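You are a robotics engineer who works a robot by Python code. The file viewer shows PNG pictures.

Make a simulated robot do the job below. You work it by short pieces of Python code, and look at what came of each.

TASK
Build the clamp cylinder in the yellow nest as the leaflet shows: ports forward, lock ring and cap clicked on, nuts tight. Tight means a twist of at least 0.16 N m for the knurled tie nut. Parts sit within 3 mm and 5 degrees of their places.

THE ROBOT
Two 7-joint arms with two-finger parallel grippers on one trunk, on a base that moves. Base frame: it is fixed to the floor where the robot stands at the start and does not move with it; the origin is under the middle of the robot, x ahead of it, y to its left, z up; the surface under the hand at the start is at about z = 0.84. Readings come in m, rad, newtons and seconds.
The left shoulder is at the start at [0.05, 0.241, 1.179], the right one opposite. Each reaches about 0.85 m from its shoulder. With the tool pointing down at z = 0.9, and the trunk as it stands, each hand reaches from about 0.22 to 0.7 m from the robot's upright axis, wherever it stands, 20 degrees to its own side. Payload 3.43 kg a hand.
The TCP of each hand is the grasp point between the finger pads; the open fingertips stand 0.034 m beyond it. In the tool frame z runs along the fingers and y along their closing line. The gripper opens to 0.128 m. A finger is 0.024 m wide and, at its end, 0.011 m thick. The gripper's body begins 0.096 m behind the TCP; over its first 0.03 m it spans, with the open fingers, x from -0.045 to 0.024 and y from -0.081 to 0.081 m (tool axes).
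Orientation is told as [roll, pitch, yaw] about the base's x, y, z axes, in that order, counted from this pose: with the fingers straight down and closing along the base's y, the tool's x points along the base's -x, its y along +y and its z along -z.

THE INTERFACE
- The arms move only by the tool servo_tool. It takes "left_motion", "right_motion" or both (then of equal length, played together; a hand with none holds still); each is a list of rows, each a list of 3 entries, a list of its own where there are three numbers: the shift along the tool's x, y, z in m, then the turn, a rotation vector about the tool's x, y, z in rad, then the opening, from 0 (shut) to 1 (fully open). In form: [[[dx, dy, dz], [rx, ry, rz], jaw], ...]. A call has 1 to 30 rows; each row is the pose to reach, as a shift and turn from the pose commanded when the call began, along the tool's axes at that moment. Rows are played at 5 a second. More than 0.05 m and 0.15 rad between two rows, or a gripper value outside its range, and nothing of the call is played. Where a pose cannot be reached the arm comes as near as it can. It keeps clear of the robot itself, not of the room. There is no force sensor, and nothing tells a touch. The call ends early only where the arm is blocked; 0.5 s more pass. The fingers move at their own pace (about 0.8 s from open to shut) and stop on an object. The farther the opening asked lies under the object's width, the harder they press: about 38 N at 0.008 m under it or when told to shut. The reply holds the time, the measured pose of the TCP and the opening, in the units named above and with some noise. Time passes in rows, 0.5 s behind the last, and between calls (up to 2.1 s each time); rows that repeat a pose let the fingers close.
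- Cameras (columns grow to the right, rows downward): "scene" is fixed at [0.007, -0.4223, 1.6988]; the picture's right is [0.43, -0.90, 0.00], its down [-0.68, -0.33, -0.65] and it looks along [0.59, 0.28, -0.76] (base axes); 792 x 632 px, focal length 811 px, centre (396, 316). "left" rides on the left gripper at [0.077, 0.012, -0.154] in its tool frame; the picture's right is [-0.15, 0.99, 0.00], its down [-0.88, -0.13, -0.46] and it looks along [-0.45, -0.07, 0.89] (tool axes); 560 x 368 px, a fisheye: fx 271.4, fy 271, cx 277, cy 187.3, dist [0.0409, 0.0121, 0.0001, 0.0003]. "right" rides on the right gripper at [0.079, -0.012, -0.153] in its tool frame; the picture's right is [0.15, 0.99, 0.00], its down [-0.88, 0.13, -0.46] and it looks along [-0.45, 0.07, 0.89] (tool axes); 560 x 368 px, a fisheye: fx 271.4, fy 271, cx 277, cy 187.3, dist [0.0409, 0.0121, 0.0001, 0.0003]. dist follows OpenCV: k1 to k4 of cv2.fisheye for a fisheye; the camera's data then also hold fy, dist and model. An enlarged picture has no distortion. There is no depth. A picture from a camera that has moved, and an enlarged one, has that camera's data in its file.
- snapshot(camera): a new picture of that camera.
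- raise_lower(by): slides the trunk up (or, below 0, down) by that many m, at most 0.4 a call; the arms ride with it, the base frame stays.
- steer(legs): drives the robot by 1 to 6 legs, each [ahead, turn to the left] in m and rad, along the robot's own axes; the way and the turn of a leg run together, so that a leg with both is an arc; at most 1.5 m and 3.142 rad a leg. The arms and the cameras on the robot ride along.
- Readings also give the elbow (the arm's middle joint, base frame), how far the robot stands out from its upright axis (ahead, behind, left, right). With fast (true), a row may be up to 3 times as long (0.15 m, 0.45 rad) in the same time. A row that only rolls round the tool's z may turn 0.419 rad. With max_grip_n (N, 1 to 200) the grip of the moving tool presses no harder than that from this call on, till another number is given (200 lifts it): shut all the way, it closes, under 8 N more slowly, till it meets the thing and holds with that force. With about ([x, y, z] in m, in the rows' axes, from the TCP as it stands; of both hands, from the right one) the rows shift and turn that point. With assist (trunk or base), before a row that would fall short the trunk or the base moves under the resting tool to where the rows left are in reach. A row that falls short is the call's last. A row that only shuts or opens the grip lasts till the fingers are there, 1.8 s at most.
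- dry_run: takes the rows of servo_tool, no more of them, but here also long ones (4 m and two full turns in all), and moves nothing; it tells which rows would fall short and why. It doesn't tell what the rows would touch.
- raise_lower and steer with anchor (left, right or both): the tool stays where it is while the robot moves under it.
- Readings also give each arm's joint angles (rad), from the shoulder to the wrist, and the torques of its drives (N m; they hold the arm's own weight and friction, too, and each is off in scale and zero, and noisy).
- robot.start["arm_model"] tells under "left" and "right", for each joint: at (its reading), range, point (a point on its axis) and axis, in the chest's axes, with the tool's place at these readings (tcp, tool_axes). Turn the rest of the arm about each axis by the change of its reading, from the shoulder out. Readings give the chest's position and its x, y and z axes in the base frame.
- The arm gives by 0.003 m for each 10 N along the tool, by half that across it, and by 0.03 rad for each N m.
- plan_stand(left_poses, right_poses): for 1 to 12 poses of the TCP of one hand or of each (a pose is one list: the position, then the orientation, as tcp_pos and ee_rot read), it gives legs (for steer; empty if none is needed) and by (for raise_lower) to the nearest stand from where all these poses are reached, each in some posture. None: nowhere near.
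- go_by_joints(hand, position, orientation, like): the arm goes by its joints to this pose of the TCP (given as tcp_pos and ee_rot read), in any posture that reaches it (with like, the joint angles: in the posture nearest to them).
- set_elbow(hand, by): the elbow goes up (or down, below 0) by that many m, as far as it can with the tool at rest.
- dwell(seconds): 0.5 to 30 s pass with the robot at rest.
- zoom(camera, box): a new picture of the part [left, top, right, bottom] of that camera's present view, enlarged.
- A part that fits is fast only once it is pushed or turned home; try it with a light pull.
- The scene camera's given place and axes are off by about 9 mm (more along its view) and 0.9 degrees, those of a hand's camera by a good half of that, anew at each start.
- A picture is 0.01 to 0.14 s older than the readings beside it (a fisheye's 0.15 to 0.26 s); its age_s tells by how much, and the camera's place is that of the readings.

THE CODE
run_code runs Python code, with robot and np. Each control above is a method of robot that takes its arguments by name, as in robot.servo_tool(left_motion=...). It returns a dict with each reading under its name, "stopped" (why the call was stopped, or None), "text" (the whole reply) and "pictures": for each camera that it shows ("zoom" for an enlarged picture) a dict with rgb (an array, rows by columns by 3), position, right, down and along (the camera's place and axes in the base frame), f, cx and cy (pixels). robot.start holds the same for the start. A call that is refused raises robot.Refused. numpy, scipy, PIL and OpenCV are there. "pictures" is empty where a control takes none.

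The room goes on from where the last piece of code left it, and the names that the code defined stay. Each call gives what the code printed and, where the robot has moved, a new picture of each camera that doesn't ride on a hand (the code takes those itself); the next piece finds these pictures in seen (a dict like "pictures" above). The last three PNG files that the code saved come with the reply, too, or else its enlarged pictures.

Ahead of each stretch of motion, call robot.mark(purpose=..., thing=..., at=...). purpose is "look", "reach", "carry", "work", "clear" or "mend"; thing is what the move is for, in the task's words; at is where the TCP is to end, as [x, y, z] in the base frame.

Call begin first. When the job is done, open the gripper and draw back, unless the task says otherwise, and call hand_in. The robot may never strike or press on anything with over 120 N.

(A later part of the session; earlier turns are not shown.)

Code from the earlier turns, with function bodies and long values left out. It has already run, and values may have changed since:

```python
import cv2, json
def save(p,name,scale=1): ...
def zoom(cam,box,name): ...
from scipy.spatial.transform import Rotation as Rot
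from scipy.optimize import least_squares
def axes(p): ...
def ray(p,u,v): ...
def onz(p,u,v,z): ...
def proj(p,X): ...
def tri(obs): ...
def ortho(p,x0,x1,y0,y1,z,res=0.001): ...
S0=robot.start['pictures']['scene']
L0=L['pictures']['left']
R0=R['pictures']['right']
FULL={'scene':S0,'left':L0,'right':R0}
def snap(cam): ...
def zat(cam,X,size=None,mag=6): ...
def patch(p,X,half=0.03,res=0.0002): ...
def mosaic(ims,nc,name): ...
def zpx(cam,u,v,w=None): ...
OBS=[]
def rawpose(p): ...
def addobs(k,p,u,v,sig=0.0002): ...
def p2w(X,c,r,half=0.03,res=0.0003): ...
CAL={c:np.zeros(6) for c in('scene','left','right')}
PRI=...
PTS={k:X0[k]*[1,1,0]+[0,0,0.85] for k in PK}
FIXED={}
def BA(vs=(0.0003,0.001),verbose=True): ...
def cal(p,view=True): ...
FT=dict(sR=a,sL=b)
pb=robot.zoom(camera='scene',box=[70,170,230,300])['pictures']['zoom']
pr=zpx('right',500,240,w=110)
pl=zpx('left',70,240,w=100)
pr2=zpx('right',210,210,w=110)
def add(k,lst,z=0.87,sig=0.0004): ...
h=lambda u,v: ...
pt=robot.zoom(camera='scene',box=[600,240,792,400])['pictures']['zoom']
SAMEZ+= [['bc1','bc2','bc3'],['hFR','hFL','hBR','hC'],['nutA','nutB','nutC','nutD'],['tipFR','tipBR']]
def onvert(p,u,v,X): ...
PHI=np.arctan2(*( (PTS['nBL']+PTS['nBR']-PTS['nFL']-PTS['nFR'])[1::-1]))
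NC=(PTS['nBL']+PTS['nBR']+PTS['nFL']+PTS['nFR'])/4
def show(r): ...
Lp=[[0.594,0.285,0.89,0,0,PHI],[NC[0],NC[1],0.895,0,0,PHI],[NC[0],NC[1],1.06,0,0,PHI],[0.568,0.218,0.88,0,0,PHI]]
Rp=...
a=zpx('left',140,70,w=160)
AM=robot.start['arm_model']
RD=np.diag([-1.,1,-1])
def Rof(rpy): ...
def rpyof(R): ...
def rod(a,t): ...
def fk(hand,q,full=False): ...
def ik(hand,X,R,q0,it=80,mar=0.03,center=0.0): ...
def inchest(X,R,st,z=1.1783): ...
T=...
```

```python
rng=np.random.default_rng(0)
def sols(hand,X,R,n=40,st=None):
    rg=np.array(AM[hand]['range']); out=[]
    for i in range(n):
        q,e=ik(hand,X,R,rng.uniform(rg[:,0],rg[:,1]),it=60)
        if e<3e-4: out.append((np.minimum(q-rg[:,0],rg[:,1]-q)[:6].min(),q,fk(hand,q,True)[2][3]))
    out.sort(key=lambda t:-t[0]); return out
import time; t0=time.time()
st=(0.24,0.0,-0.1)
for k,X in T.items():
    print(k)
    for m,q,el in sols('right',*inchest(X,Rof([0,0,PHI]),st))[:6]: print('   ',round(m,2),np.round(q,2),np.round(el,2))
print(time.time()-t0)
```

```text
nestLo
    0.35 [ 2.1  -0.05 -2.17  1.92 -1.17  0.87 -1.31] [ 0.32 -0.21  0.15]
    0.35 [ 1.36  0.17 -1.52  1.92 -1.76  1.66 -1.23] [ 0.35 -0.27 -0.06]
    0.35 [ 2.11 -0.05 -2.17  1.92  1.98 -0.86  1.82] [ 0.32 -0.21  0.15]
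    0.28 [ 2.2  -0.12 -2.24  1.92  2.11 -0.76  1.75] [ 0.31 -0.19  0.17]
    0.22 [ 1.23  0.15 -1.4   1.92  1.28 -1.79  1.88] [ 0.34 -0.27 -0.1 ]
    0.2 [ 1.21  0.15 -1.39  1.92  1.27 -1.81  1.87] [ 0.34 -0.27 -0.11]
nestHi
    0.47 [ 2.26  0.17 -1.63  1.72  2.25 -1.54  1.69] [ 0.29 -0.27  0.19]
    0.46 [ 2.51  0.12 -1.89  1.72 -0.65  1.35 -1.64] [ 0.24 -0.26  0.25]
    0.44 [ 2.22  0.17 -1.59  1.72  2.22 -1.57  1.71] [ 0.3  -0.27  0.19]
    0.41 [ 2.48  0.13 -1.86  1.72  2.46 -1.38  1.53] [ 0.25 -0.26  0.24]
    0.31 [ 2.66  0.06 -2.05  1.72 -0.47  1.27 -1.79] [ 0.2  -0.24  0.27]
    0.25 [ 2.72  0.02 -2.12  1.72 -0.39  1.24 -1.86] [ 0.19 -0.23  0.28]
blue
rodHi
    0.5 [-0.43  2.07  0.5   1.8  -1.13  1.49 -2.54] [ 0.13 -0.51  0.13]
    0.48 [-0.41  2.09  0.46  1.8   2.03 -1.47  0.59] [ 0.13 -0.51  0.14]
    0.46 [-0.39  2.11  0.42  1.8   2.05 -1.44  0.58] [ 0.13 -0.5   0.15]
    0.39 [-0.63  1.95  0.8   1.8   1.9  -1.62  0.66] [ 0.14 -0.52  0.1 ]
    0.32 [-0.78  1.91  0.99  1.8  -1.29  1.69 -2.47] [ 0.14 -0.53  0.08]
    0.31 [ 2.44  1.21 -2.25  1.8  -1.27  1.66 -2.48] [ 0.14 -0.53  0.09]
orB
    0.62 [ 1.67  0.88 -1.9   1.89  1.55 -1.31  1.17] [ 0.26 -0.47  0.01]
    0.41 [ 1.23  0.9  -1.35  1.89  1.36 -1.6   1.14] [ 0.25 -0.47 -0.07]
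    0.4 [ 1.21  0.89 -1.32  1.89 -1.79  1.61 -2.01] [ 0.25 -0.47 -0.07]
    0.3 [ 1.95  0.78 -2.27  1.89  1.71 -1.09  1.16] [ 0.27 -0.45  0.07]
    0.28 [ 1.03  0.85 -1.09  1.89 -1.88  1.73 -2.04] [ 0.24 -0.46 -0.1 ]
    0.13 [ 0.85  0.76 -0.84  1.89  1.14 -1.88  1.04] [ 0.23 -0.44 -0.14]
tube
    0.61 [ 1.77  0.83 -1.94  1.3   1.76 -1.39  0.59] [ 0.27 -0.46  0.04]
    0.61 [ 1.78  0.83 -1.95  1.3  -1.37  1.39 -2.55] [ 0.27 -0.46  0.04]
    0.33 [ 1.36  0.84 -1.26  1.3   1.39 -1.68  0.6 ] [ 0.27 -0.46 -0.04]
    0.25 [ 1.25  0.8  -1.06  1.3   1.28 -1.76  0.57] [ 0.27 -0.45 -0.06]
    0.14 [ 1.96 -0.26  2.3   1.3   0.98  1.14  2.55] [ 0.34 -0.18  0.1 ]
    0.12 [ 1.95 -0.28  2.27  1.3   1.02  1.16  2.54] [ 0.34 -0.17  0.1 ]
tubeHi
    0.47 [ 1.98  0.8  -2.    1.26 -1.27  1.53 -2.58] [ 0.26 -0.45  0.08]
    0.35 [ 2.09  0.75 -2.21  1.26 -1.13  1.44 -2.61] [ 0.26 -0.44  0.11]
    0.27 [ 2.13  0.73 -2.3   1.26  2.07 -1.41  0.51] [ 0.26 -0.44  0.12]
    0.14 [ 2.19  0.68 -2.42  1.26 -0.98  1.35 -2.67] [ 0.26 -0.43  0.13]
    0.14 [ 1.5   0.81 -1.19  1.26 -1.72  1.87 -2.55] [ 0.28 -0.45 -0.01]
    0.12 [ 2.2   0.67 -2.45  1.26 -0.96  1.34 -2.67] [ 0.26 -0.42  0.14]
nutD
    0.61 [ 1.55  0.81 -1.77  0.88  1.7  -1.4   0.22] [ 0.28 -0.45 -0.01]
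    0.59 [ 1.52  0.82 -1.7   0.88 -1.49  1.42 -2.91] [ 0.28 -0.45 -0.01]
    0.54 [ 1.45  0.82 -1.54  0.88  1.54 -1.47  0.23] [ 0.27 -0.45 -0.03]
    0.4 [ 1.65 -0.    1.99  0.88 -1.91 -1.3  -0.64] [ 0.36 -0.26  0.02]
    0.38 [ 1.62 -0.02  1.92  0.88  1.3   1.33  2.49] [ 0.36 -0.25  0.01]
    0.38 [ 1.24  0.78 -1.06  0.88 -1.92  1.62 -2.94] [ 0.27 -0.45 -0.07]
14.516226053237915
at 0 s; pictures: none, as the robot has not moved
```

```python
U=np.array([np.cos(PHI),np.sin(PHI),0]); V=np.array([-np.sin(PHI),np.cos(PHI),0]); Zv=np.array([0,0,1.])
def uvz(X): X=np.array(X); return np.array([X@U,X@V,X[2]])
Sc=cal(FULL['scene'])
b1=onz(Sc,378,322,0.84); b2=onz(Sc,230,228,0.84); print('leaflet bottom',uvz(b1),uvz(b2),'nest',uvz(NC))
l1=np.cross([227,8,1],[194,162,1]); l2=np.cross([378,322,1],[230,228,1]); c=np.cross(l1,l2); c=c[:2]/c[2]; bl=onz(Sc,*c,0.84); print(c,uvz(bl))
d=ray(Sc,227,8); o=Sc['position']; tl=o+d*((bl-o)@V)/(d@V); print('top left',uvz(tl))
def best(hand,X,yaw,st,q0,R=None):
    Xc,Rc=inchest(X,Rof([0,0,yaw]) if R is None else R,st); rg=np.array(AM[hand]['range']); out=[]
    for d in np.linspace(-0.6,0.6,7):
        q,e=ik(hand,Xc,Rc,np.array(q0)+d*np.array([1,0,-1,0,0,0,0]))
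        out.append((np.minimum(q-rg[:,0],rg[:,1]-q)[:6].min()-100*e,q,e))
    return max(out,key=lambda t:t[0])
qR=[1.9,0.6,-1.8,1.8,-1.3,1.4,-2.0]; qL=AM['left']['at']
for st in [(0.12,0,0),(0.22,0,0)]:
    print(st)
    for k,X in T.items():
        m,q,e=best('right',X,PHI,st,qR); print('  R',k,round(m,2),np.round(q,2))
    for k,X in dict(block=[0.594,0.285,0.89],blockHi=[0.594,0.285,1.06],nest=[*NC[:2],0.895],nestHi=[*NC[:2],1.06],nutB=[0.535,0.108,0.88]).items():
        m,q,e=best('left',X,PHI,st,qL); print('  L',k,round(m,2),np.round(q,2))
```

```text
leaflet bottom [0.6356 0.0991 0.84  ] [0.6298 0.3981 0.84  ] nest [0.5429 0.1417 0.8495]
[185.8641 199.9677] [0.6278 0.501  0.84  ]
top left [0.7759 0.501  1.1016]
(0.12, 0, 0)
  R nestLo 0.62 [ 1.64  0.22 -1.79  1.58 -1.5   1.37 -1.53]
  R nestHi 0.52 [ 2.34  0.12 -2.01  1.38 -0.75  1.48 -1.83]
  R blue 0.21 [ 1.88  1.69 -2.1   2.3  -1.75  1.43 -2.24]
  R rodHi 0.36 [ 2.18  1.04 -2.09  1.38 -1.29  1.64 -2.6 ]
  R orB 0.63 [ 1.58  0.77 -1.78  1.45 -1.54  1.37 -2.2 ]
  R tube 0.42 [ 1.65  0.48 -2.03  0.46 -1.16  1.46 -2.94]
  R tubeHi 0.29 [ 1.72  0.45 -1.64  0.35 -1.52  1.69 -2.97]
  R nutD -4.39 [ 1.51  0.66 -1.72  0.49 -1.48  1.36 -2.97]
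  L block 0.66 [ 1.67  0.92 -1.86  1.71 -1.54  1.35 -2.63]
  L blockHi 0.46 [ 2.2   0.85 -2.07  1.66 -1.18  1.54 -2.72]
  L nest 0.57 [ 1.56  0.19 -1.71  1.54 -1.58  1.43 -2.05]
  L nestHi 0.55 [ 2.08  0.15 -1.85  1.48 -1.05  1.44 -2.19]
  L nutB 0.64 [ 1.66  0.54 -1.87  1.87 -1.58  1.3  -2.08]
(0.22, 0, 0)
  R nestLo 0.56 [ 1.79  0.22 -1.92  1.95 -1.48  1.22 -1.2 ]
  R nestHi 0.56 [ 2.41  0.24 -1.84  1.75 -0.77  1.44 -1.53]
  R blue -1.89 [ 2.37  2.32 -2.35  2.48 -1.96  1.9  -2.56]
  R rodHi 0.23 [ 2.37  1.36 -2.11  1.8  -1.36  1.78 -2.45]
  R orB 0.58 [ 1.61  1.01 -1.82  1.91 -1.62  1.36 -1.97]
  R tube 0.6 [ 1.78  0.95 -1.94  1.31 -1.4   1.41 -2.55]
  R tubeHi 0.47 [ 2.04  0.9  -2.09  1.28 -1.26  1.53 -2.58]
  R nutD 0.61 [ 1.64  0.92 -1.95  0.9  -1.33  1.34 -2.93]
  L block 0.39 [ 1.1   1.15 -1.21  2.13 -1.77  1.61 -2.47]
  L blockHi 0.41 [ 2.35  1.08 -2.08  2.06 -1.18  1.58 -2.52]
  L nest 0.6 [ 1.59  0.22 -1.74  1.91 -1.61  1.41 -1.72]
  L nestHi 0.61 [ 2.2   0.2  -1.81  1.84 -0.99  1.34 -1.91]
  L nutB 0.28 [ 1.22  0.63 -1.45  2.24 -1.85  1.68 -1.83]
at 0 s; pictures: none, as the robot has not moved
```

```python
from scipy.spatial.transform import Slerp
LAST=dict(robot.start); LOG=[]
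def meas(hand,r=None):
    r=r or LAST; return np.array(r[hand+'_tcp_pos']),Rof(r[hand+'_ee_rot'])
CMD={}; JAW={'left':1.0,'right':1.0}
def resync(hand): CMD[hand]=meas(hand)
for hd in('left','right'): resync(hd)
def note(r,hands=('left','right'),quiet=False):
    global LAST
    LAST={**LAST,**{k:v for k,v in r.items() if k!='pictures'}}; LOG.append(LAST)
    if r['stopped']: print('STOPPED',r['stopped'])
    if quiet: return
    for hd in hands:
        X,R=meas(hd); e=X-CMD[hd][0]; er=Rot.from_matrix(R@CMD[hd][1].T).as_rotvec()
        print(f"t={LAST['t']} {hd} {X} rpy {np.array(LAST[hd+'_ee_rot'])} open {LAST[hd+'_opening']} err mm {np.round(e*1000,1)} mrad {np.round(er*1000,0)}\n   q {LAST[hd+'_joint angles']} tq {LAST[hd+'_joint torques']}")
    print('   base',LAST['robot x, y, heading'],'chest',LAST['chest position'])
def Ry(yaw,pitch=0,roll=0): return Rof([roll,pitch,yaw])
def W(X=None,R=None,jaw=None,v=0.16,w=0.6,t=0,turn=None): return dict(X=X,R=R,jaw=jaw,v=v,w=w,t=t,turn=turn)
def plan(hand,wps,smooth=0.4):
    """waypoints -> list of (X,R,jaw) at 5 per second; corners rounded by a moving mean. turn = signed angle about vertical added on that leg"""
    X,R=CMD[hand]; j=JAW[hand]; dt=0.02; Xs=[X];Qs=[Rot.from_matrix(R).as_quat()];Js=[j]
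    for w in wps:
        X1=X if w['X'] is None else np.array(w['X'],float); j1=j if w['jaw'] is None else w['jaw']
        tz=w['turn'] or 0.; Rz=rod(Zv,tz); R1=Rz@R if w['R'] is None else w['R']
        rv=Rot.from_matrix((Rz@R).T@R1).as_rotvec()
        ang=np.linalg.norm(R@rv+tz*Zv)
        Tt=max(np.linalg.norm(X1-X)/w['v'],ang/w['w'],w['t'],dt); n=int(np.ceil(Tt/dt))
        for s in np.arange(1,n+1)/n:
            q=Rot.from_matrix(rod(Zv,tz*s)@R@Rot.from_rotvec(rv*s).as_matrix()).as_quat()
            Xs.append(X+(X1-X)*s); Qs.append(q if q@Qs[-1]>0 else -q); Js.append(j+(j1-j)*s)
        X,R,j=X1,R1,j1
    A=np.c_[np.array(Xs),np.array(Qs),np.array(Js)]; k=max(1,int(round(smooth/dt)))
    A=np.vstack([np.repeat(A[:1],k-1,0),A,np.repeat(A[-1:],k-1,0)]); A=np.stack([np.convolve(A[:,i],np.ones(k)/k,'valid') for i in range(8)],1)
    n=max(1,int(np.ceil((len(A)-1)*dt/0.2-1e-6))); idx=np.arange(1,n+1)/n*(len(A)-1)
    A=np.stack([np.interp(idx,np.arange(len(A)),A[:,i]) for i in range(8)],1)
    return [(a[:3],Rot.from_quat(a[3:7]).as_matrix(),float(np.clip(a[7],0,1))) for a in A]
def rows(hand,P,base=None):
    X0_,R0_=base or CMD[hand]
    return [[[float(x) for x in R0_.T@(X-X0_)],[float(x) for x in Rot.from_matrix(R0_.T@R).as_rotvec()],round(j,4)] for X,R,j in P]
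def play(left=None,right=None,quiet=False,**kw):
    Ps={h:P for h,P in(('left',left),('right',right)) if P}; n=max(len(P) for P in Ps.values())
    Ps={h:P+[P[-1]]*(n-len(P)) for h,P in Ps.items()}; nc=-(-n//30); cuts=np.linspace(0,n,nc+1).round().astype(int)
    for a,b in zip(cuts[:-1],cuts[1:]):
        r=robot.servo_tool(**{h+'_motion':rows(h,P[a:b]) for h,P in Ps.items()},**kw)
        for h,P in Ps.items(): CMD[h]=P[b-1][:2]; JAW[h]=P[b-1][2]
        note(r,tuple(Ps),quiet=quiet or (b<n and not r['stopped']))
        if r['stopped']: print(r['text']); raise RuntimeError('stopped')
    return r
def dry(hand,P):
    if len(P)>30: P=[P[i] for i in np.linspace(0,len(P)-1,30).round().astype(int)]
    print(robot.dry_run(**{hand+'_motion':rows(hand,P)})['text'])
Xt=[0.45,-0.25,1.12]
m,q,e=best('right',Xt,PHI,(0,0,0),qR); print(m,q,e)
q0=np.array(AM['right']['at'])
for s in np.linspace(0,1,9):
    x,r,P,A=fk('right',q0+(q-q0)*s,True); print(np.round(x+[0,0,1.178],3),np.round(rpyof(r),2),np.round(P[3]+[0,0,1.178],2))
qlike=q
```

```text
0.43087370187409907 [ 2.3895  0.7595 -2.133   1.6761 -1.0085  1.576  -2.1219] 2.5902206448431774e-06
[ 0.405 -0.297  1.15 ] [ 0.  0. -0.] [ 0.16 -0.47  1.36]
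[ 0.385 -0.386  1.159] [ 0.13 -0.05 -0.32] [ 0.09 -0.51  1.33]
[ 0.367 -0.43   1.135] [ 0.32  0.01 -0.51] [ 0.05 -0.53  1.28]
[ 0.371 -0.422  1.098] [ 0.49  0.12 -0.56] [ 0.05 -0.55  1.22]
[ 0.392 -0.374  1.072] [ 0.6   0.22 -0.48] [ 0.08 -0.55  1.17]
[ 0.415 -0.308  1.066] [ 0.62  0.25 -0.33] [ 0.14 -0.54  1.16]
[ 0.429 -0.251  1.073] [ 0.5   0.23 -0.22] [ 0.2  -0.51  1.2 ]
[ 0.438 -0.227  1.088] [ 0.28  0.15 -0.19] [ 0.23 -0.48  1.26]
[ 0.45 -0.25  1.12] [ 0.   -0.   -0.27] [ 0.22 -0.44  1.34]
at 0 s; pictures: none, as the robot has not moved
```

```python
robot.mark(purpose='reach',thing='green seal ring',at=[0.57,-0.25,1.12])
r=robot.go_by_joints(hand='right',position=Xt,orientation=[0,0,float(PHI)],like=[float(x) for x in qlike])
CMD['right']=(np.array(Xt),Ry(PHI)); note(r); print(r['text'])
robot.mark(purpose='reach',thing='base block with tie rods',at=[0.554,0.075,1.136])
r=robot.steer(legs=[[0.12,0.0]]); print(r['text']); note(r,quiet=True)
for hd in('left','right'): resync(hd)
def mount(cam):
    p=snap(cam); X,R=meas(cam); o,A=rawpose(p); return R.T@(o-X),R.T@A
for c in('left','right'):
    t,A=mount(c); print(c,t,A.T.ravel())
    X,R=meas(c,robot.start); o,A=rawpose({'left':L0,'right':R0}[c]); print(c,R.T@(o-X),(R.T@A).T.ravel())
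save(FULL['left'],'l.png',2); save(FULL['right'],'r.png',2)
```

```text
t=5.7 left [0.4343 0.0753 1.1365] rpy [-0.002 -0.001  0.001] open 0.1283 err mm [0.  0.  0.2] mrad [0. 0. 0.]
   q [1.96, 0.393, -1.464, 1.562, -1.204, 1.819, -1.906] tq [12.76, -0.75, 6.63, -1.01, -0.12, 0.03, 0.2]
t=5.7 right [ 0.4498 -0.25    1.1204] rpy [ 0.    -0.001 -0.274] open 0.128 err mm [-0.2  0.   0.4] mrad [-0. -1. -6.]
   q [2.356, 0.775, -2.082, 1.677, -1.035, 1.6, -2.101] tq [11.76, -4.03, 5.2, -3.24, -0.05, 0.0, 0.0]
   base [0.0003, -0.0019, -0.0] chest [-0.0002, -0.0001, 1.1778]
t: 5.7
left_tcp_pos: [0.4343, 0.0753, 1.1365]
left_ee_rot: [-0.002, -0.001, 0.001]
left_opening: 0.1283
left_joint angles: [1.96, 0.393, -1.464, 1.562, -1.204, 1.819, -1.906]
left_joint torques: [12.76, -0.75, 6.63, -1.01, -0.12, 0.03, 0.2]
left_elbow: [0.3216, 0.3392, 1.2915]
right_tcp_pos: [0.4498, -0.25, 1.1204]
right_ee_rot: [0.0, -0.001, -0.274]
right_opening: 0.128
right_joint angles: [2.356, 0.775, -2.082, 1.677, -1.035, 1.6, -2.101]
right_joint torques: [11.76, -4.03, 5.2, -3.24, -0.05, 0.0, 0.0]
right_elbow: [0.2232, -0.4486, 1.3384]
trunk travel left (down, up): [-0.35, 0.051]
robot x, y, heading: [0.0003, -0.0019, -0.0]
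stands out: [0.498, 0.28, 0.403, 0.519]
chest position: [-0.0002, -0.0001, 1.1778]
chest axes: [[1.0, 0.0, 0.0001], [0.0, 1.0, 0.0], [-0.0001, 0.0, 1.0]]
t: 6.8
left_tcp_pos: [0.5584, 0.0733, 1.1339]
left_ee_rot: [0.0, 0.004, -0.001]
left_opening: 0.1283
left_joint angles: [1.958, 0.393, -1.464, 1.559, -1.203, 1.82, -1.906]
left_joint torques: [13.14, -1.25, 6.85, -1.18, 0.1, 0.16, 0.15]
left_elbow: [0.4432, 0.3416, 1.2911]
right_tcp_pos: [0.575, -0.2508, 1.1193]
right_ee_rot: [-0.002, 0.005, -0.271]
right_opening: 0.128
right_joint angles: [2.354, 0.775, -2.082, 1.676, -1.033, 1.602, -2.103]
right_joint torques: [12.16, -3.93, 5.49, -3.48, 0.21, 0.1, -0.09]
right_elbow: [0.3453, -0.4489, 1.3346]
trunk travel left (down, up): [-0.35, 0.052]
robot x, y, heading: [0.121, -0.0009, -0.004]
stands out: [0.502, 0.28, 0.403, 0.518]
chest position: [0.1254, -0.0007, 1.1778]
chest axes: [[1.0, -0.0014, -0.0035], [0.0014, 1.0, 0.0001], [0.0035, -0.0001, 1.0]]
left [ 0.0775  0.0122 -0.1548] [-0.1459  0.9893  0.0012 -0.8811 -0.1294 -0.4548 -0.4498 -0.0674  0.8906]
left [ 0.0793  0.0106 -0.1535] [-0.1437  0.9896 -0.0012 -0.8812 -0.1286 -0.4548 -0.4503 -0.0643  0.8906]
right [ 0.0784 -0.0117 -0.1525] [ 0.1453  0.9894 -0.0009 -0.8794  0.1288 -0.4583 -0.4533  0.0674  0.8888]
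right [ 0.0773 -0.0095 -0.1548] [ 0.1459  0.9893  0.0008 -0.8812  0.1303 -0.4544 -0.4497  0.0656  0.8908]
at 7 s; pictures: scene, l.png, r.png
```

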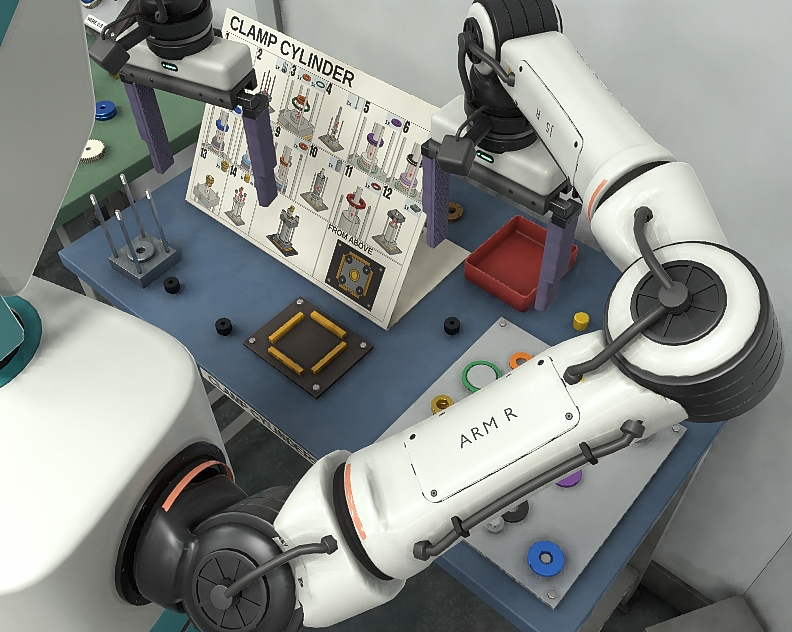

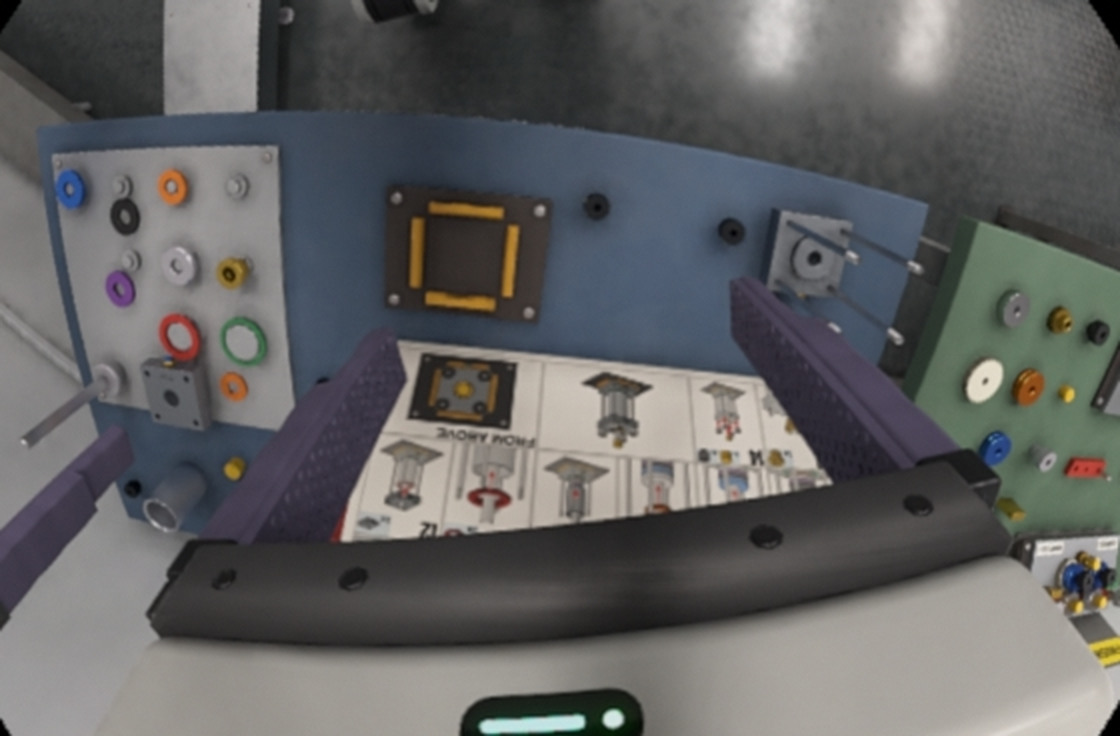

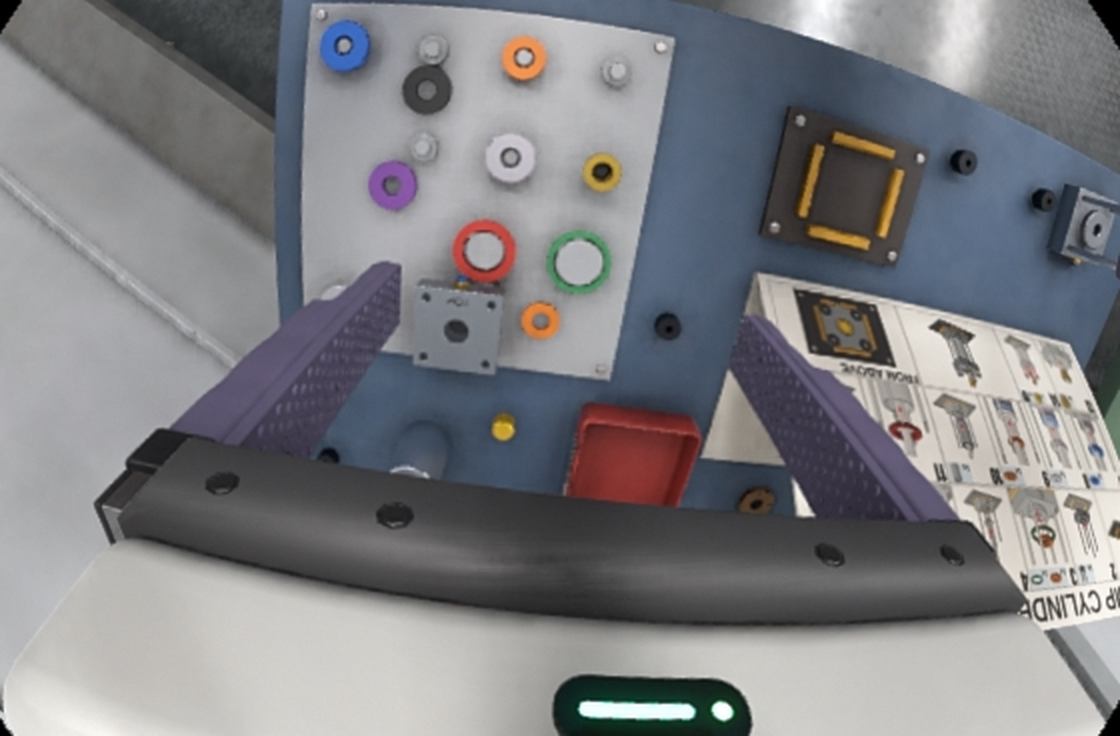

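```python
from scipy.optimize import minimize
def circ(r,n=90,a0=0,a1=2*np.pi):
    a=np.linspace(a0,a1,n,endpoint=False); N=np.c_[np.cos(a),np.sin(a)]; return r*N,N
def poly(r,k,ang,n=8,frac=0.8):
    P=[];N=[]
    for i in range(k):
        a=ang+2*np.pi*i/k; nn=np.array([np.cos(a),np.sin(a)]); tt=np.array([-nn[1],nn[0]])
        for s in np.linspace(-frac,frac,n): P.append(r*nn+s*r*np.tan(np.pi/k)*tt); N.append(nn)
    return np.array(P),np.array(N)
def fitshape(p,X,fn,pars,search=0.003,res=0.0001,sig=1.5,half=None,sign=0,R=None):
    """best shift in the plane through X of the outline fn(*par); returns centre, par, score, picture"""
    X=np.array(X,float); R=np.eye(3) if R is None else R; ex,ey=R[:,0],R[:,1]
    half=half or np.abs(fn(*pars[-1])[0]).max()+search+0.002; n=int(half/res); g=(n-np.arange(2*n+1))*res
    P=X+g[:,None,None]*ex+g[None,:,None]*ey; uv=proj(p,P.reshape(-1,3)).reshape(2*n+1,2*n+1,2).astype(np.float32)
    im=cv2.remap(p['rgb'],uv[...,0],uv[...,1],cv2.INTER_CUBIC,borderMode=cv2.BORDER_REPLICATE); f=cv2.GaussianBlur(im.astype(np.float32),(0,0),sig)
    gx=-np.gradient(f,axis=0); gy=-np.gradient(f,axis=1)
    def sc(S,Q,N):
        r=(n-(S[:,None,0]+Q[None,:,0])/res).astype(np.float32); c=(n-(S[:,None,1]+Q[None,:,1])/res).astype(np.float32)
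        a=cv2.remap(gx,c,r,cv2.INTER_LINEAR); b=cv2.remap(gy,c,r,cv2.INTER_LINEAR)
        d=a*N[None,:,0,None]+b*N[None,:,1,None]; t=-a*N[None,:,1,None]+b*N[None,:,0,None]
        m=np.linalg.norm(d,axis=2) if sign==0 else np.maximum(sign*d.sum(2)/1.73,0)
        return np.sqrt(np.maximum(m-np.linalg.norm(t,axis=2),0)+0.05).mean(1)
    k=np.arange(-search,search+1e-9,res*1.5); S=np.stack(np.meshgrid(k,k),-1).reshape(-1,2); best=(-1,)
    for par in pars:
        s=sc(S,*fn(*par)); i=s.argmax()
        if s[i]>best[0]: best=(s[i],S[i],par)
    k=np.arange(-2,2.01,0.25)*res; S=best[1]+np.stack(np.meshgrid(k,k),-1).reshape(-1,2); s=sc(S,*fn(*best[2])); d=S[s.argmax()]
    out=im.copy(); Q,N=fn(*best[2])
    for q in Q[::2]: cv2.circle(out,(int(round(n-(q[1]+d[1])/res)),int(round(n-(q[0]+d[0])/res))),max(1,n//110),(255,0,0) if im[n,n,0]<1.5*im[n,n,2] else (0,255,255),-1)
    return X+d[0]*ex+d[1]*ey,best[2],float(s.max()),out
def fitc(p,X,r0,r1=None,**kw):
    return fitshape(p,X,circ,[(r,) for r in (np.arange(r0,r1+1e-9,0.0001) if r1 else [r0])],**kw)
def thumb(im,txt='',s=200):
    im=cv2.resize(im,(s,s),interpolation=cv2.INTER_AREA).copy(); cv2.putText(im,txt,(2,14),0,0.45,(255,255,0),1); return im
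for c in FULL: snap(c)
for c in('left','right'):
    t,A=mount(c); print(c,t,A.T.ravel())
ims=[]
for k in ['nFL','nFR','nBR','nBL','tFL','tFR']:
    for cam in('left','right'):
        p=cal(zat(cam,PTS[k],mag=7)); X,par,s,im=fitshape(p,PTS[k],lambda r,a:poly(r,6,a),[(r,a) for r in(0.0032,0.0034,0.0036,0.0038,0.004) for a in np.radians(np.arange(0,60,5))],search=0.004,sign=0)
        print(k,cam,np.round((X-PTS[k])*1000,1),par[0],np.degrees(par[1]),round(s,2)); ims.append(thumb(im,k+cam[0]))
for k,r0,r1 in [('peg1',.005,.0062),('peg2',.005,.0062),('peg3',.005,.0062),('orA',.005,.0062),('blue',.005,.0062),('green',.017,.0195),('red',.013,.015),('bush',.012,.0145),('silver',.0165,.0195),('black',.018,.020),('purple',.018,.0205),('orB',.014,.0165)]:
    p=cal(zat('right',PTS[k],mag=7)); X,par,s,im=fitc(p,PTS[k],r0,r1,search=0.004)
    print(k,np.round((X-PTS[k])*1000,1),round(par[0],4),round(s,2)); ims.append(thumb(im,k))
mosaic(ims,6,'m0.png')
```

```text
left [ 0.0775  0.0122 -0.1548] [-0.1459  0.9893  0.0012 -0.8811 -0.1294 -0.4548 -0.4498 -0.0674  0.8906]
right [ 0.0784 -0.0117 -0.1525] [ 0.1453  0.9894 -0.0009 -0.8794  0.1288 -0.4583 -0.4533  0.0674  0.8888]
nFL left [3.6 3.1 0. ] 0.0036 45.0 0.82
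nFL right [ 4.1 -3.3  0. ] 0.004 5.0 0.8
nFR left [ 2.  -1.4  0. ] 0.0032 40.0 0.66
nFR right [ 4.  -4.2  0. ] 0.004 14.999999999999998 0.91
nBR left [ 3.5 -2.1  0. ] 0.004 14.999999999999998 0.64
nBR right [ 4.1 -2.7  0. ] 0.004 10.0 1.01
nBL left [-3.9 -4.   0. ] 0.0038 14.999999999999998 0.45
nBL right [ 3.7 -3.8  0. ] 0.0038 14.999999999999998 0.98
tFL left [ 0.2 -3.8  0. ] 0.0036 45.0 0.94
tFL right [-1.   0.8  0. ] 0.004 45.0 1.18
tFR left [1.3 3.8 0. ] 0.0036 45.0 0.93
tFR right [ 4.1 -4.   0. ] 0.0032 20.0 1.27
peg1 [-2.1  3.5  0. ] 0.0052 0.61
peg2 [-1.8  3.5  0. ] 0.0056 0.61
peg3 [-4.1  2.7  0. ] 0.0061 0.93
orA [1.9 0.1 0. ] 0.0051 1.38
blue [-0.6  1.5  0. ] 0.0062 1.0
green [ 3.8 -2.5  0. ] 0.0173 0.87
red [2.2 0.4 0. ] 0.0147 0.91
bush [ 3.9 -1.5  0. ] 0.013 0.91
silver [2.1 1.7 0. ] 0.0166 0.87
black [ 2.1 -3.2  0. ] 0.018 0.74
purple [1.4 3.9 0. ] 0.0188 0.78
orB [4.  0.3 0. ] 0.014 1.02
at 7 s; pictures: m0.png
```

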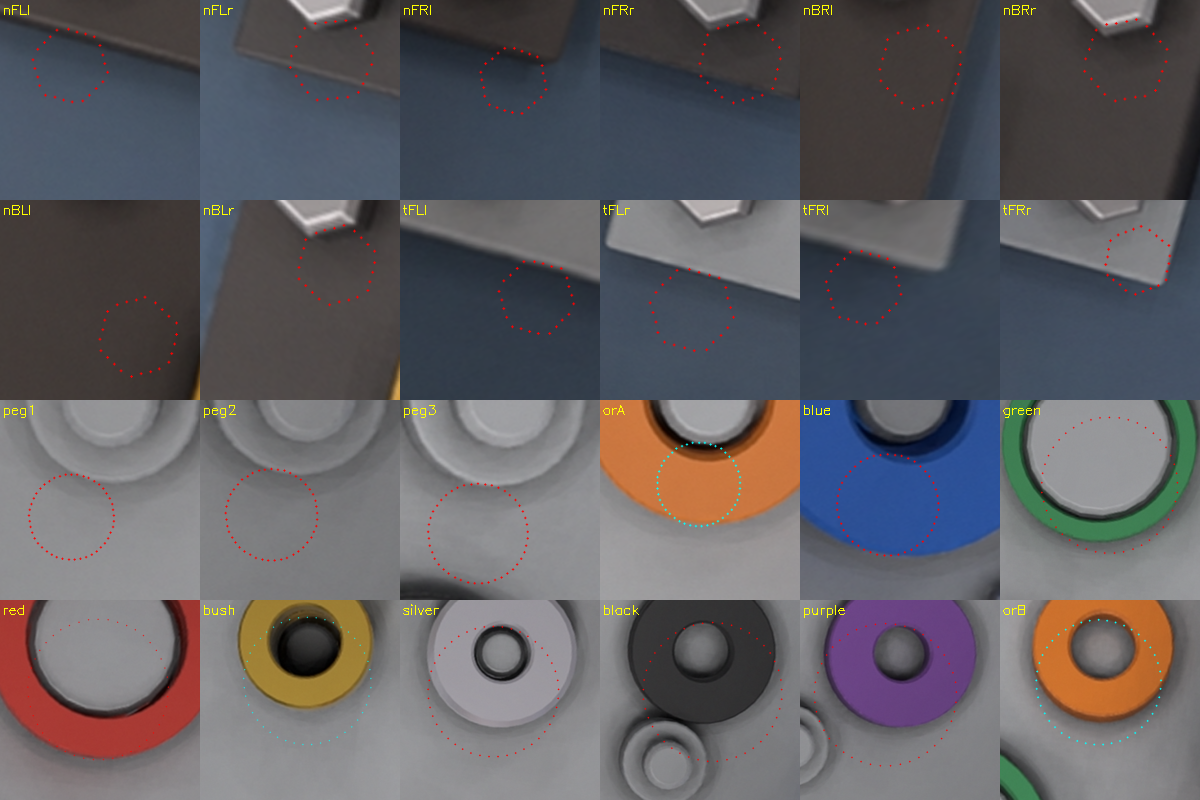

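```python
def rest(s=0.5,hands=('left','right'),quiet=False):
    r=robot.dwell(seconds=s); note(r,hands,quiet); return r
for s in (1.5,0.5):
    rest(s)
    for c in('left','right'):
        t,A=mount(c); print(c,t,A.T.ravel(),FULL[c]['position'],FULL[c]['age_s'])
```

```text
t=8.3 left [0.5558 0.0746 1.137 ] rpy [0. 0. 0.] open 0.1283 err mm [-2.6  1.3  3.1] mrad [-0. -4.  1.]
   q [1.96, 0.393, -1.464, 1.562, -1.204, 1.819, -1.906] tq [12.75, -1.11, 6.64, -1.16, -0.08, 0.07, 0.21]
t=8.3 right [ 0.572  -0.2506  1.1201] rpy [ 0.    -0.001 -0.273] open 0.128 err mm [-3.   0.2  0.8] mrad [ 0. -6. -2.]
   q [2.356, 0.775, -2.08, 1.679, -1.035, 1.6, -2.101] tq [11.81, -3.77, 5.26, -3.47, 0.03, -0.07, -0.06]
   base [0.1207, -0.0009, -0.004] chest [0.1212, -0.0002, 1.1775]
left [ 0.0771  0.0104 -0.1535] [-0.1481  0.989   0.0012 -0.8803 -0.1313 -0.4558 -0.4506 -0.0686  0.8901] [0.4787 0.085  1.2905] 0.229
right [ 0.0788 -0.01   -0.1537] [ 0.1465  0.9892  0.0001 -0.8805  0.1304 -0.4558 -0.4508  0.0667  0.8901] [ 0.4933 -0.2389  1.2737] 0.19
t=8.8 left [0.5558 0.0746 1.1369] rpy [0. 0. 0.] open 0.1283 err mm [-2.6  1.3  3. ] mrad [-0. -4.  1.]
   q [1.96, 0.393, -1.464, 1.562, -1.204, 1.819, -1.906] tq [12.73, -0.85, 6.74, -1.47, -0.11, 0.07, 0.17]
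t=8.8 right [ 0.572  -0.2506  1.1201] rpy [ 0.    -0.001 -0.273] open 0.128 err mm [-3.   0.2  0.8] mrad [ 0. -6. -2.]
   q [2.356, 0.775, -2.08, 1.679, -1.035, 1.6, -2.101] tq [11.71, -3.68, 5.3, -3.43, 0.04, -0.07, -0.05]
   base [0.1207, -0.0009, -0.004] chest [0.1213, -0.0002, 1.1775]
left [ 0.0771  0.0104 -0.1536] [-0.1481  0.989   0.0012 -0.8804 -0.1313 -0.4557 -0.4505 -0.0686  0.8901] [0.4787 0.085  1.2905] 0.24
right [ 0.0788 -0.01   -0.1537] [ 0.1465  0.9892  0.0001 -0.8805  0.1305 -0.4557 -0.4508  0.0666  0.8901] [ 0.4933 -0.2389  1.2737] 0.169
at 9 s; pictures: scene
```

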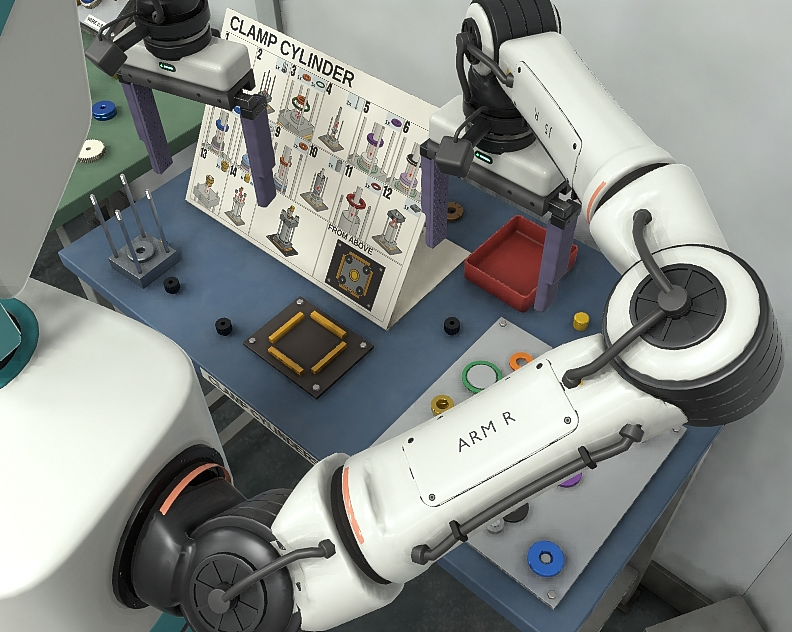

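```python
for hd in('left','right'): resync(hd)
VIEWS={}
def regview(p,r=None):
    if p['cam']=='scene': p['vid']='scene'; return
    o,A=rawpose(p); vid=(p['cam'],)+tuple(np.round(o,4)); p['vid']=vid
    if vid not in VIEWS:
        X,R=meas(p['cam'],r); VIEWS[vid]=dict(cam=p['cam'],o=o,A=A,X=X,R=R,d=np.zeros(6),q=(r or LAST)[p['cam']+'_joint angles'],cmd=CMD[p['cam']])
L0['cam']='left';R0['cam']='right'; regview(L0,robot.start); regview(R0,robot.start)
for c in FULL: regview(snap(c))
ims=[]; NEW=[]
for k in ['nFL','nFR','nBR','nBL','tFL','tFR']:
    for cam in('left','right'):
        p=cal(zat(cam,PTS[k],mag=7)); X,par,s,im=fitshape(p,PTS[k],lambda r,a:poly(r,6,a),[(r,a) for r in(0.0032,0.0034,0.0036,0.0038,0.004) for a in np.radians(np.arange(0,60,5))],search=0.005,sign=0)
        print(k,cam,np.round((X-PTS[k])*1000,1),par[0],np.degrees(par[1]),round(s,2)); ims.append(thumb(im,k+cam[0])); NEW.append((k,p,X))
for k,r0,r1 in [('peg1',.005,.0062),('peg2',.005,.0062),('peg3',.005,.0062),('orA',.005,.0062),('blue',.005,.0062),('green',.017,.0195),('red',.013,.015),('bush',.012,.0145),('silver',.0165,.0195),('black',.018,.020),('purple',.018,.0205),('orB',.014,.0165)]:
    p=cal(zat('right',PTS[k],mag=7)); X,par,s,im=fitc(p,PTS[k],r0,r1,search=0.005)
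    print(k,np.round((X-PTS[k])*1000,1),round(par[0],4),round(s,2)); ims.append(thumb(im,k)); NEW.append((k,p,X))
mosaic(ims,6,'m0.png')
# pad corners, more enlarged
PC={}; ims=[]
for cam,lst in dict(left=[(199,164),(206,188),(365,141),(365,166)],right=[(200,133),(200,158),(371,158),(364,183)]).items():
    for i,uv in enumerate(lst):
        p=zpx(cam,*uv,w=20); PC[cam,i]=p; ims.append(cv2.resize(p['rgb'],(280,280),interpolation=cv2.INTER_AREA))
mosaic(ims,4,'m1.png')
```

```text
nFL left [ 2.3 -1.   0. ] 0.0036 14.999999999999998 4.28
nFL right [1.4 0.2 0. ] 0.0034 14.999999999999998 4.89
nFR left [ 1.6 -0.8  0. ] 0.004 14.999999999999998 3.34
nFR right [1.3 0.5 0. ] 0.0034 14.999999999999998 4.17
nBR left [ 1.3 -1.1  0. ] 0.004 14.999999999999998 3.78
nBR right [1.1 0.7 0. ] 0.0036 14.999999999999998 4.12
nBL left [ 2.2 -1.   0. ] 0.0038 14.999999999999998 3.72
nBL right [1.2 0.5 0. ] 0.0036 14.999999999999998 4.12
tFL left [ 0.8 -0.8  0. ] 0.004 14.999999999999998 2.43
tFL right [0.9 0.9 0. ] 0.0034 14.999999999999998 5.13
tFR left [-0.5 -1.7  0. ] 0.004 14.999999999999998 1.84
tFR right [0.8 0.9 0. ] 0.0034 14.999999999999998 3.79
peg1 [1.5 0.7 0. ] 0.006 2.76
peg2 [2. 1. 0.] 0.0061 2.8
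peg3 [1.4 1.1 0. ] 0.0061 3.12
orA [1.6 1.  0. ] 0.0059 4.07
blue [1.6 1.  0. ] 0.005 4.36
green [3.9 2.  0. ] 0.0184 3.97
red [1.5 0.7 0. ] 0.0146 4.36
bush [1.2 1.  0. ] 0.0133 3.62
silver [1.1 1.4 0. ] 0.019 3.66
black [1.2 0.7 0. ] 0.0185 2.84
purple [1.1 1.2 0. ] 0.0194 2.67
orB [1.1 1.  0. ] 0.0157 3.36
at 9 s; pictures: m0.png, m1.png
```

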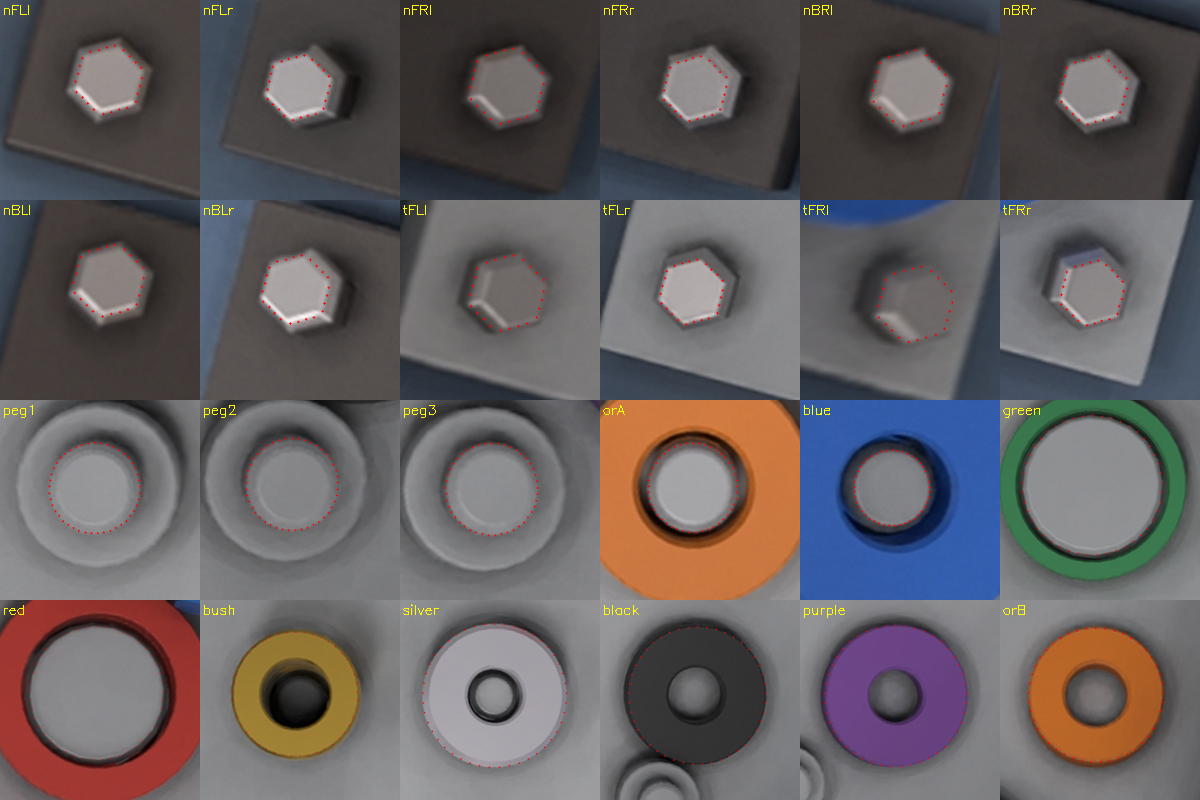

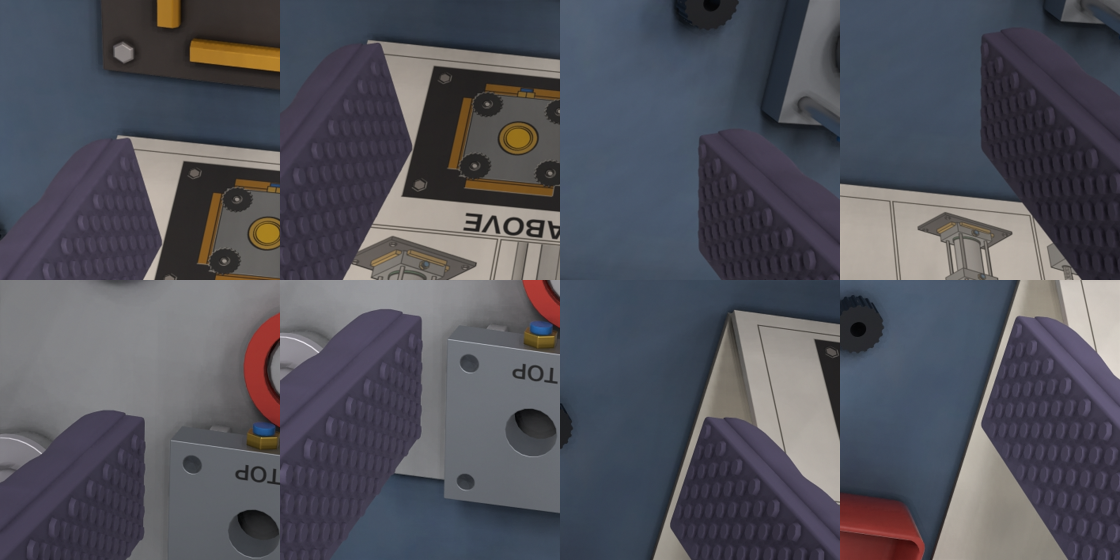

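```python
from scipy.sparse import lil_matrix
for o in OBS:
    if o['cam']=='scene': o['vid']='scene'
def addobs(k,p,u,v,sig=0.0002,hv=None):
    x=(u-p['cx'])/p['f']; y=(v-p['cy'])/p.get('fy',p['f'])
    if p.get('model')=='fisheye': x,y=cv2.fisheye.undistortPoints(np.array([[[x,y]]],float),np.eye(3),np.array(p['dist'],float))[0,0]
    d=np.array([x,y,1.]); d/=np.linalg.norm(d); regview(p)
    OBS.append(dict(k=k,cam=p['cam'],vid=p['vid'],d=d,sig=sig,hv=hv))
for k,p,X in NEW:
    if (k,p['cam'])==('tFR','left'): continue
    addobs(k,p,*proj(p,X)[0],sig=0.00025)
vL0,vR0=L0['vid'],R0['vid']
for key,sy,near,far in [('l1',-1,(304,210),(356,383)),('l2',1,(217,232),(214,405)),('r1',-1,(355,227),(354,420)),('r2',1,(249,193),(191,358))]:
    hv=vL0 if key[0]=='l' else vR0
    addobs(('pad',1,sy),FT[key],*near,sig=0.0002,hv=hv); addobs(('pad',-1,sy),FT[key],*far,sig=0.0002,hv=hv)
addobs(('pad',1,1),FT['sR'],412,465,sig=0.0003,hv=vR0); addobs(('pad',-1,1),FT['sR'],478,352,sig=0.0003,hv=vR0)
addobs(('pad',1,1),pb,108,356,sig=0.0003,hv=vL0); addobs(('pad',-1,1),pb,176,289,sig=0.0003,hv=vL0)
SO,SA=rawpose(S0)
M0={}
for c,t in dict(left=[0.077,0.012,-0.154],right=[0.079,-0.012,-0.153]).items():
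    M0[c]=(np.array(t),Rot.from_matrix([v['R'].T@v['A'] for v in VIEWS.values() if v['cam']==c]).mean().as_matrix())
MB={'left':np.zeros(6),'right':np.zeros(6)}   # believed mount offset
PAD=np.array([0.012,0.0648,0.034])
SG=dict(tcp=np.repeat([0.0005,0.0015],3),pic=np.repeat([0.001,0.0015],3))
def comp(t,R,d): return t+R@d[:3],R@Rot.from_rotvec(d[3:]).as_matrix()
def diff(t,R,t2,R2): return np.r_[R.T@(t2-t),Rot.from_matrix(R.T@R2).as_rotvec()]
def campose(v,d,c):
    X,R=comp(v['X'],v['R'],d); t,A=comp(*M0[v['cam']],c); return X+R@t,R@A
def BA(verbose=1):
    global PAD
    ks=sorted({o['k'] for o in OBS if isinstance(o['k'],str)}); vids=[v for v in VIEWS if any(o['vid']==v or o.get('hv')==v for o in OBS)]; nv=len(vids); cams=['scene','left','right']
    x0=np.concatenate([CAL[c] for c in cams]+[MB['left'],MB['right'],PAD]+[VIEWS[v]['d'] for v in vids]+[PTS[k] for k in ks]); P0=np.array([PTS[k] for k in ks]); o0=33; o1=33+6*nv
    vi=np.array([vids.index(o['vid']) if o['cam']!='scene' else nv for o in OBS]); D=np.array([o['d'] for o in OBS]); sg=np.array([o['sig'] for o in OBS])
    ki=np.array([ks.index(o['k']) if isinstance(o['k'],str) else 0 for o in OBS]); pads=[(i,vids.index(o['hv']),np.array([o['k'][1],o['k'][2],1])) for i,o in enumerate(OBS) if not isinstance(o['k'],str)]
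    VX=np.array([VIEWS[v]['X'] for v in vids]); VR=np.array([VIEWS[v]['R'] for v in vids]); Vo=np.array([VIEWS[v]['o'] for v in vids]); VA=np.array([VIEWS[v]['A'] for v in vids]); hi=np.array([0 if VIEWS[v]['cam']=='left' else 1 for v in vids])
    mv=lambda R,t:np.einsum('nij,nj->ni',R,t)
    def geo(x):
        C=x[:18].reshape(3,6); B=x[18:30].reshape(2,6); pad=x[30:33]; Vd=x[o0:o1].reshape(-1,6); P=x[o1:].reshape(-1,3)
        X=VX+mv(VR,Vd[:,:3]); R=VR@Rot.from_rotvec(Vd[:,3:]).as_matrix()
        mt=[comp(*M0[c],C[i+1]) for i,c in enumerate(cams[1:])]; mb=[comp(*M0[c],B[i]) for i,c in enumerate(cams[1:])]
        so,sa=comp(SO,SA,C[0]); o=np.vstack([X+mv(R,np.array([m[0] for m in mt])[hi]),so]); A=np.concatenate([R@np.array([m[1] for m in mt])[hi],sa[None]])
        Q=P[ki].copy()
        for i,j,s in pads: Q[i]=X[j]+R[j]@(pad*s)
        e=np.cross(Q-o[vi],mv(A[vi],D))
        ep=np.c_[X+mv(R,np.array([m[0] for m in mb])[hi])-Vo,Rot.from_matrix(R@np.array([m[1] for m in mb])[hi]@VA.transpose(0,2,1)).as_rotvec()]
        return C,B,pad,Vd,P,e,ep
    def res(x):
        C,B,pad,Vd,P,e,ep=geo(x)
        r=[(e/sg[:,None]).ravel()]+[C[i]/PRI[c] for i,c in enumerate(cams)]+[(B/np.repeat([0.0004,0.003],3)).ravel(),(pad-[0.012,0.0648,0.034])/[0.0005,0.0006,0.0004],(Vd/SG['tcp']).ravel(),(ep/SG['pic']).ravel()]
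        for g in SAMEZ:
            z=np.array([P[ks.index(k),2] for k in g if k in ks])
            if len(z): r.append((z-z.mean())/0.0001)
        r.append((P-P0).ravel()/0.2)
        return np.concatenate(r)
    s=least_squares(res,x0,x_scale=0.001,loss='soft_l1',f_scale=2.5,max_nfev=25); C,B,pad,Vd,P,e,ep=geo(s.x)
    sd=np.sqrt(np.diag(np.linalg.pinv(s.jac.T@s.jac))); PAD=pad.copy()
    for i,c in enumerate(cams): CAL[c]=C[i].copy()
    MB['left'],MB['right']=B.copy()
    for i,v in enumerate(vids): VIEWS[v]['d']=Vd[i].copy(); VIEWS[v]['solved']=True
    for i,k in enumerate(ks): PTS[k]=P[i].copy()
    en=np.linalg.norm(e,axis=1)
    for i,c in enumerate(cams): print(c,np.round(C[i]*1000,1),'+-',np.round(sd[6*i:6*i+6]*1000,1))
    print('pad',pad,'rms mm',round(1000*np.sqrt((en**2).mean()),2),'worst',[(OBS[i]['k'],OBS[i]['cam'],round(float(en[i])*1000,2)) for i in np.argsort(-en)[:5]])
    if verbose>=2:
        for i,v in enumerate(vids): print(v[0],np.array(v[1:]),'tcp dev',np.round(Vd[i]*1000,1),'pic dev',np.round(ep[i]*1000,1))
    if verbose>=3:
        for i,k in enumerate(ks): print(k,P[i],np.round(sd[o1+3*i:o1+3*i+3]*1000,1))
def fuse(v):
    t,A=comp(*M0[v['cam']],MB[v['cam']])
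    def res(d):
        X,R=comp(v['X'],v['R'],d); return np.r_[d/SG['tcp'],diff(X+R@t,R@A,v['o'],v['A'])/SG['pic']]
    return least_squares(res,np.zeros(6),x_scale=0.001).x
def cal(p):
    o,A=rawpose(p); q=dict(p); q['pos0']=o; q['ax0']=A; regview(q)
    if p['cam']=='scene': t,B=comp(SO,SA,CAL['scene'])
    else:
        v=VIEWS[q['vid']]
        if not v.get('solved'): v['d']=fuse(v); v['solved']=True
        t,B=campose(v,v['d'],CAL[p['cam']]); q['tcp']=comp(v['X'],v['R'],v['d'])
    q['position']=t; q['right'],q['down'],q['along']=B.T; return q
BA(3)
```

```text
scene [  3.2  -1.7   4.7  -4.7 -14.7  11.5] +- [1.3 1.6 1.4 1.9 1.4 1. ]
left [-3.4  0.2 -1.2 -1.2 -3.4  2.5] +- [0.4 0.5 0.9 2.1 1.8 1.1]
right [-5.4  7.1  3.5 -0.8 -6.3  0.1] +- [0.4 0.5 0.9 2.1 1.6 1.2]
pad [0.0116 0.0647 0.034 ] rms mm 0.26 worst [('peg2', 'left', 0.69), ('tFR', 'left', 0.65), ('red', 'scene', 0.61), ('red', 'right', 0.54), ('green', 'right', 0.54)]
left [0.3548 0.0861 1.2897] tcp dev [ 0.3 -0.   0.1 -0.9  0.1 -0.9] pic dev [ 1.8  0.9  0.3 -0.4  0.2 -1.8]
right [ 0.3267 -0.3067  1.305 ] tcp dev [-0.1  0.3 -0.3  1.8  0.7 -0.1] pic dev [-1.2 -1.5 -1.1 -0.6 -0.4  0.2]
left [0.4787 0.085  1.2905] tcp dev [-0.4 -0.4 -0.1  0.9 -0.9 -0.2] pic dev [ 0.1  1.   0.3  0.4 -0.3  1.9]
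right [ 0.4933 -0.2389  1.2737] tcp dev [ 0.4  0.2  0.1  0.   0.3 -0.4] pic dev [-0.6 -1.3 -0.5  0.5  0.4 -0.1]
bc1 [0.5742 0.3241 0.8628] [1.2 1.7 1.9]
bc2 [0.5593 0.2559 0.8628] [1.1 1.5 1.9]
bc3 [0.6277 0.242  0.8628] [1.3 1.4 1.9]
bhole [0.6007 0.2827 0.8714] [1.4 2.  2.2]
black [ 0.4558 -0.3415  0.8493] [0.7 0.6 1.2]
blue [ 0.4089 -0.3966  0.856 ] [0.7 0.6 1.3]
bush [ 0.5359 -0.22    0.8731] [0.7 0.4 1.1]
flange [ 0.6146 -0.4441  0.8654] [1.6 1.6 2.3]
green [ 0.6061 -0.2445  0.8574] [0.9 0.5 1.5]
hBR [ 0.6634 -0.3806  0.8734] [1.  0.7 1.2]
hC [ 0.6452 -0.3485  0.8734] [0.9 0.7 1.2]
hFL [ 0.6271 -0.3166  0.8734] [0.9 0.6 1.2]
hFR [ 0.6131 -0.3667  0.8734] [0.9 0.7 1.2]
nBL [0.6268 0.0352 0.8481] [0.8 0.5 1.1]
nBR [ 0.5949 -0.0804  0.8482] [0.7 0.4 1.1]
nFL [0.5397 0.0592 0.8482] [0.7 0.5 1.1]
nFR [ 0.508  -0.0564  0.8481] [0.6 0.4 1.1]
nutA [0.5752 0.2156 0.8588] [0.9 1.  1.5]
nutD [ 0.7718 -0.5169  0.8588] [1.3 1.1 1.5]
orA [ 0.445  -0.2653  0.8561] [0.7 0.5 1.2]
orB [ 0.6539 -0.2818  0.8505] [1.  0.5 1.6]
peg1 [ 0.4632 -0.1998  0.8555] [0.6 0.4 1.1]
peg2 [ 0.4268 -0.3309  0.8555] [0.7 0.5 1.1]
peg3 [ 0.4993 -0.3509  0.8555] [0.7 0.6 1.1]
purple [ 0.5239 -0.3813  0.8517] [0.8 0.7 1.3]
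red [ 0.5862 -0.3166  0.858 ] [0.8 0.5 1.2]
silver [ 0.5175 -0.2853  0.8615] [0.7 0.5 1.2]
tFL [ 0.4471 -0.1641  0.8475] [0.6 0.4 1.1]
tFR [ 0.3781 -0.4146  0.8475] [0.7 0.7 1.1]
tipBR [0.6206 0.2527 0.98  ] [1.6 2.1 1.9]
tipFR [0.5698 0.2638 0.98  ] [1.5 2.1 1.9]
at 9 s; pictures: none, as the robot has not moved
```

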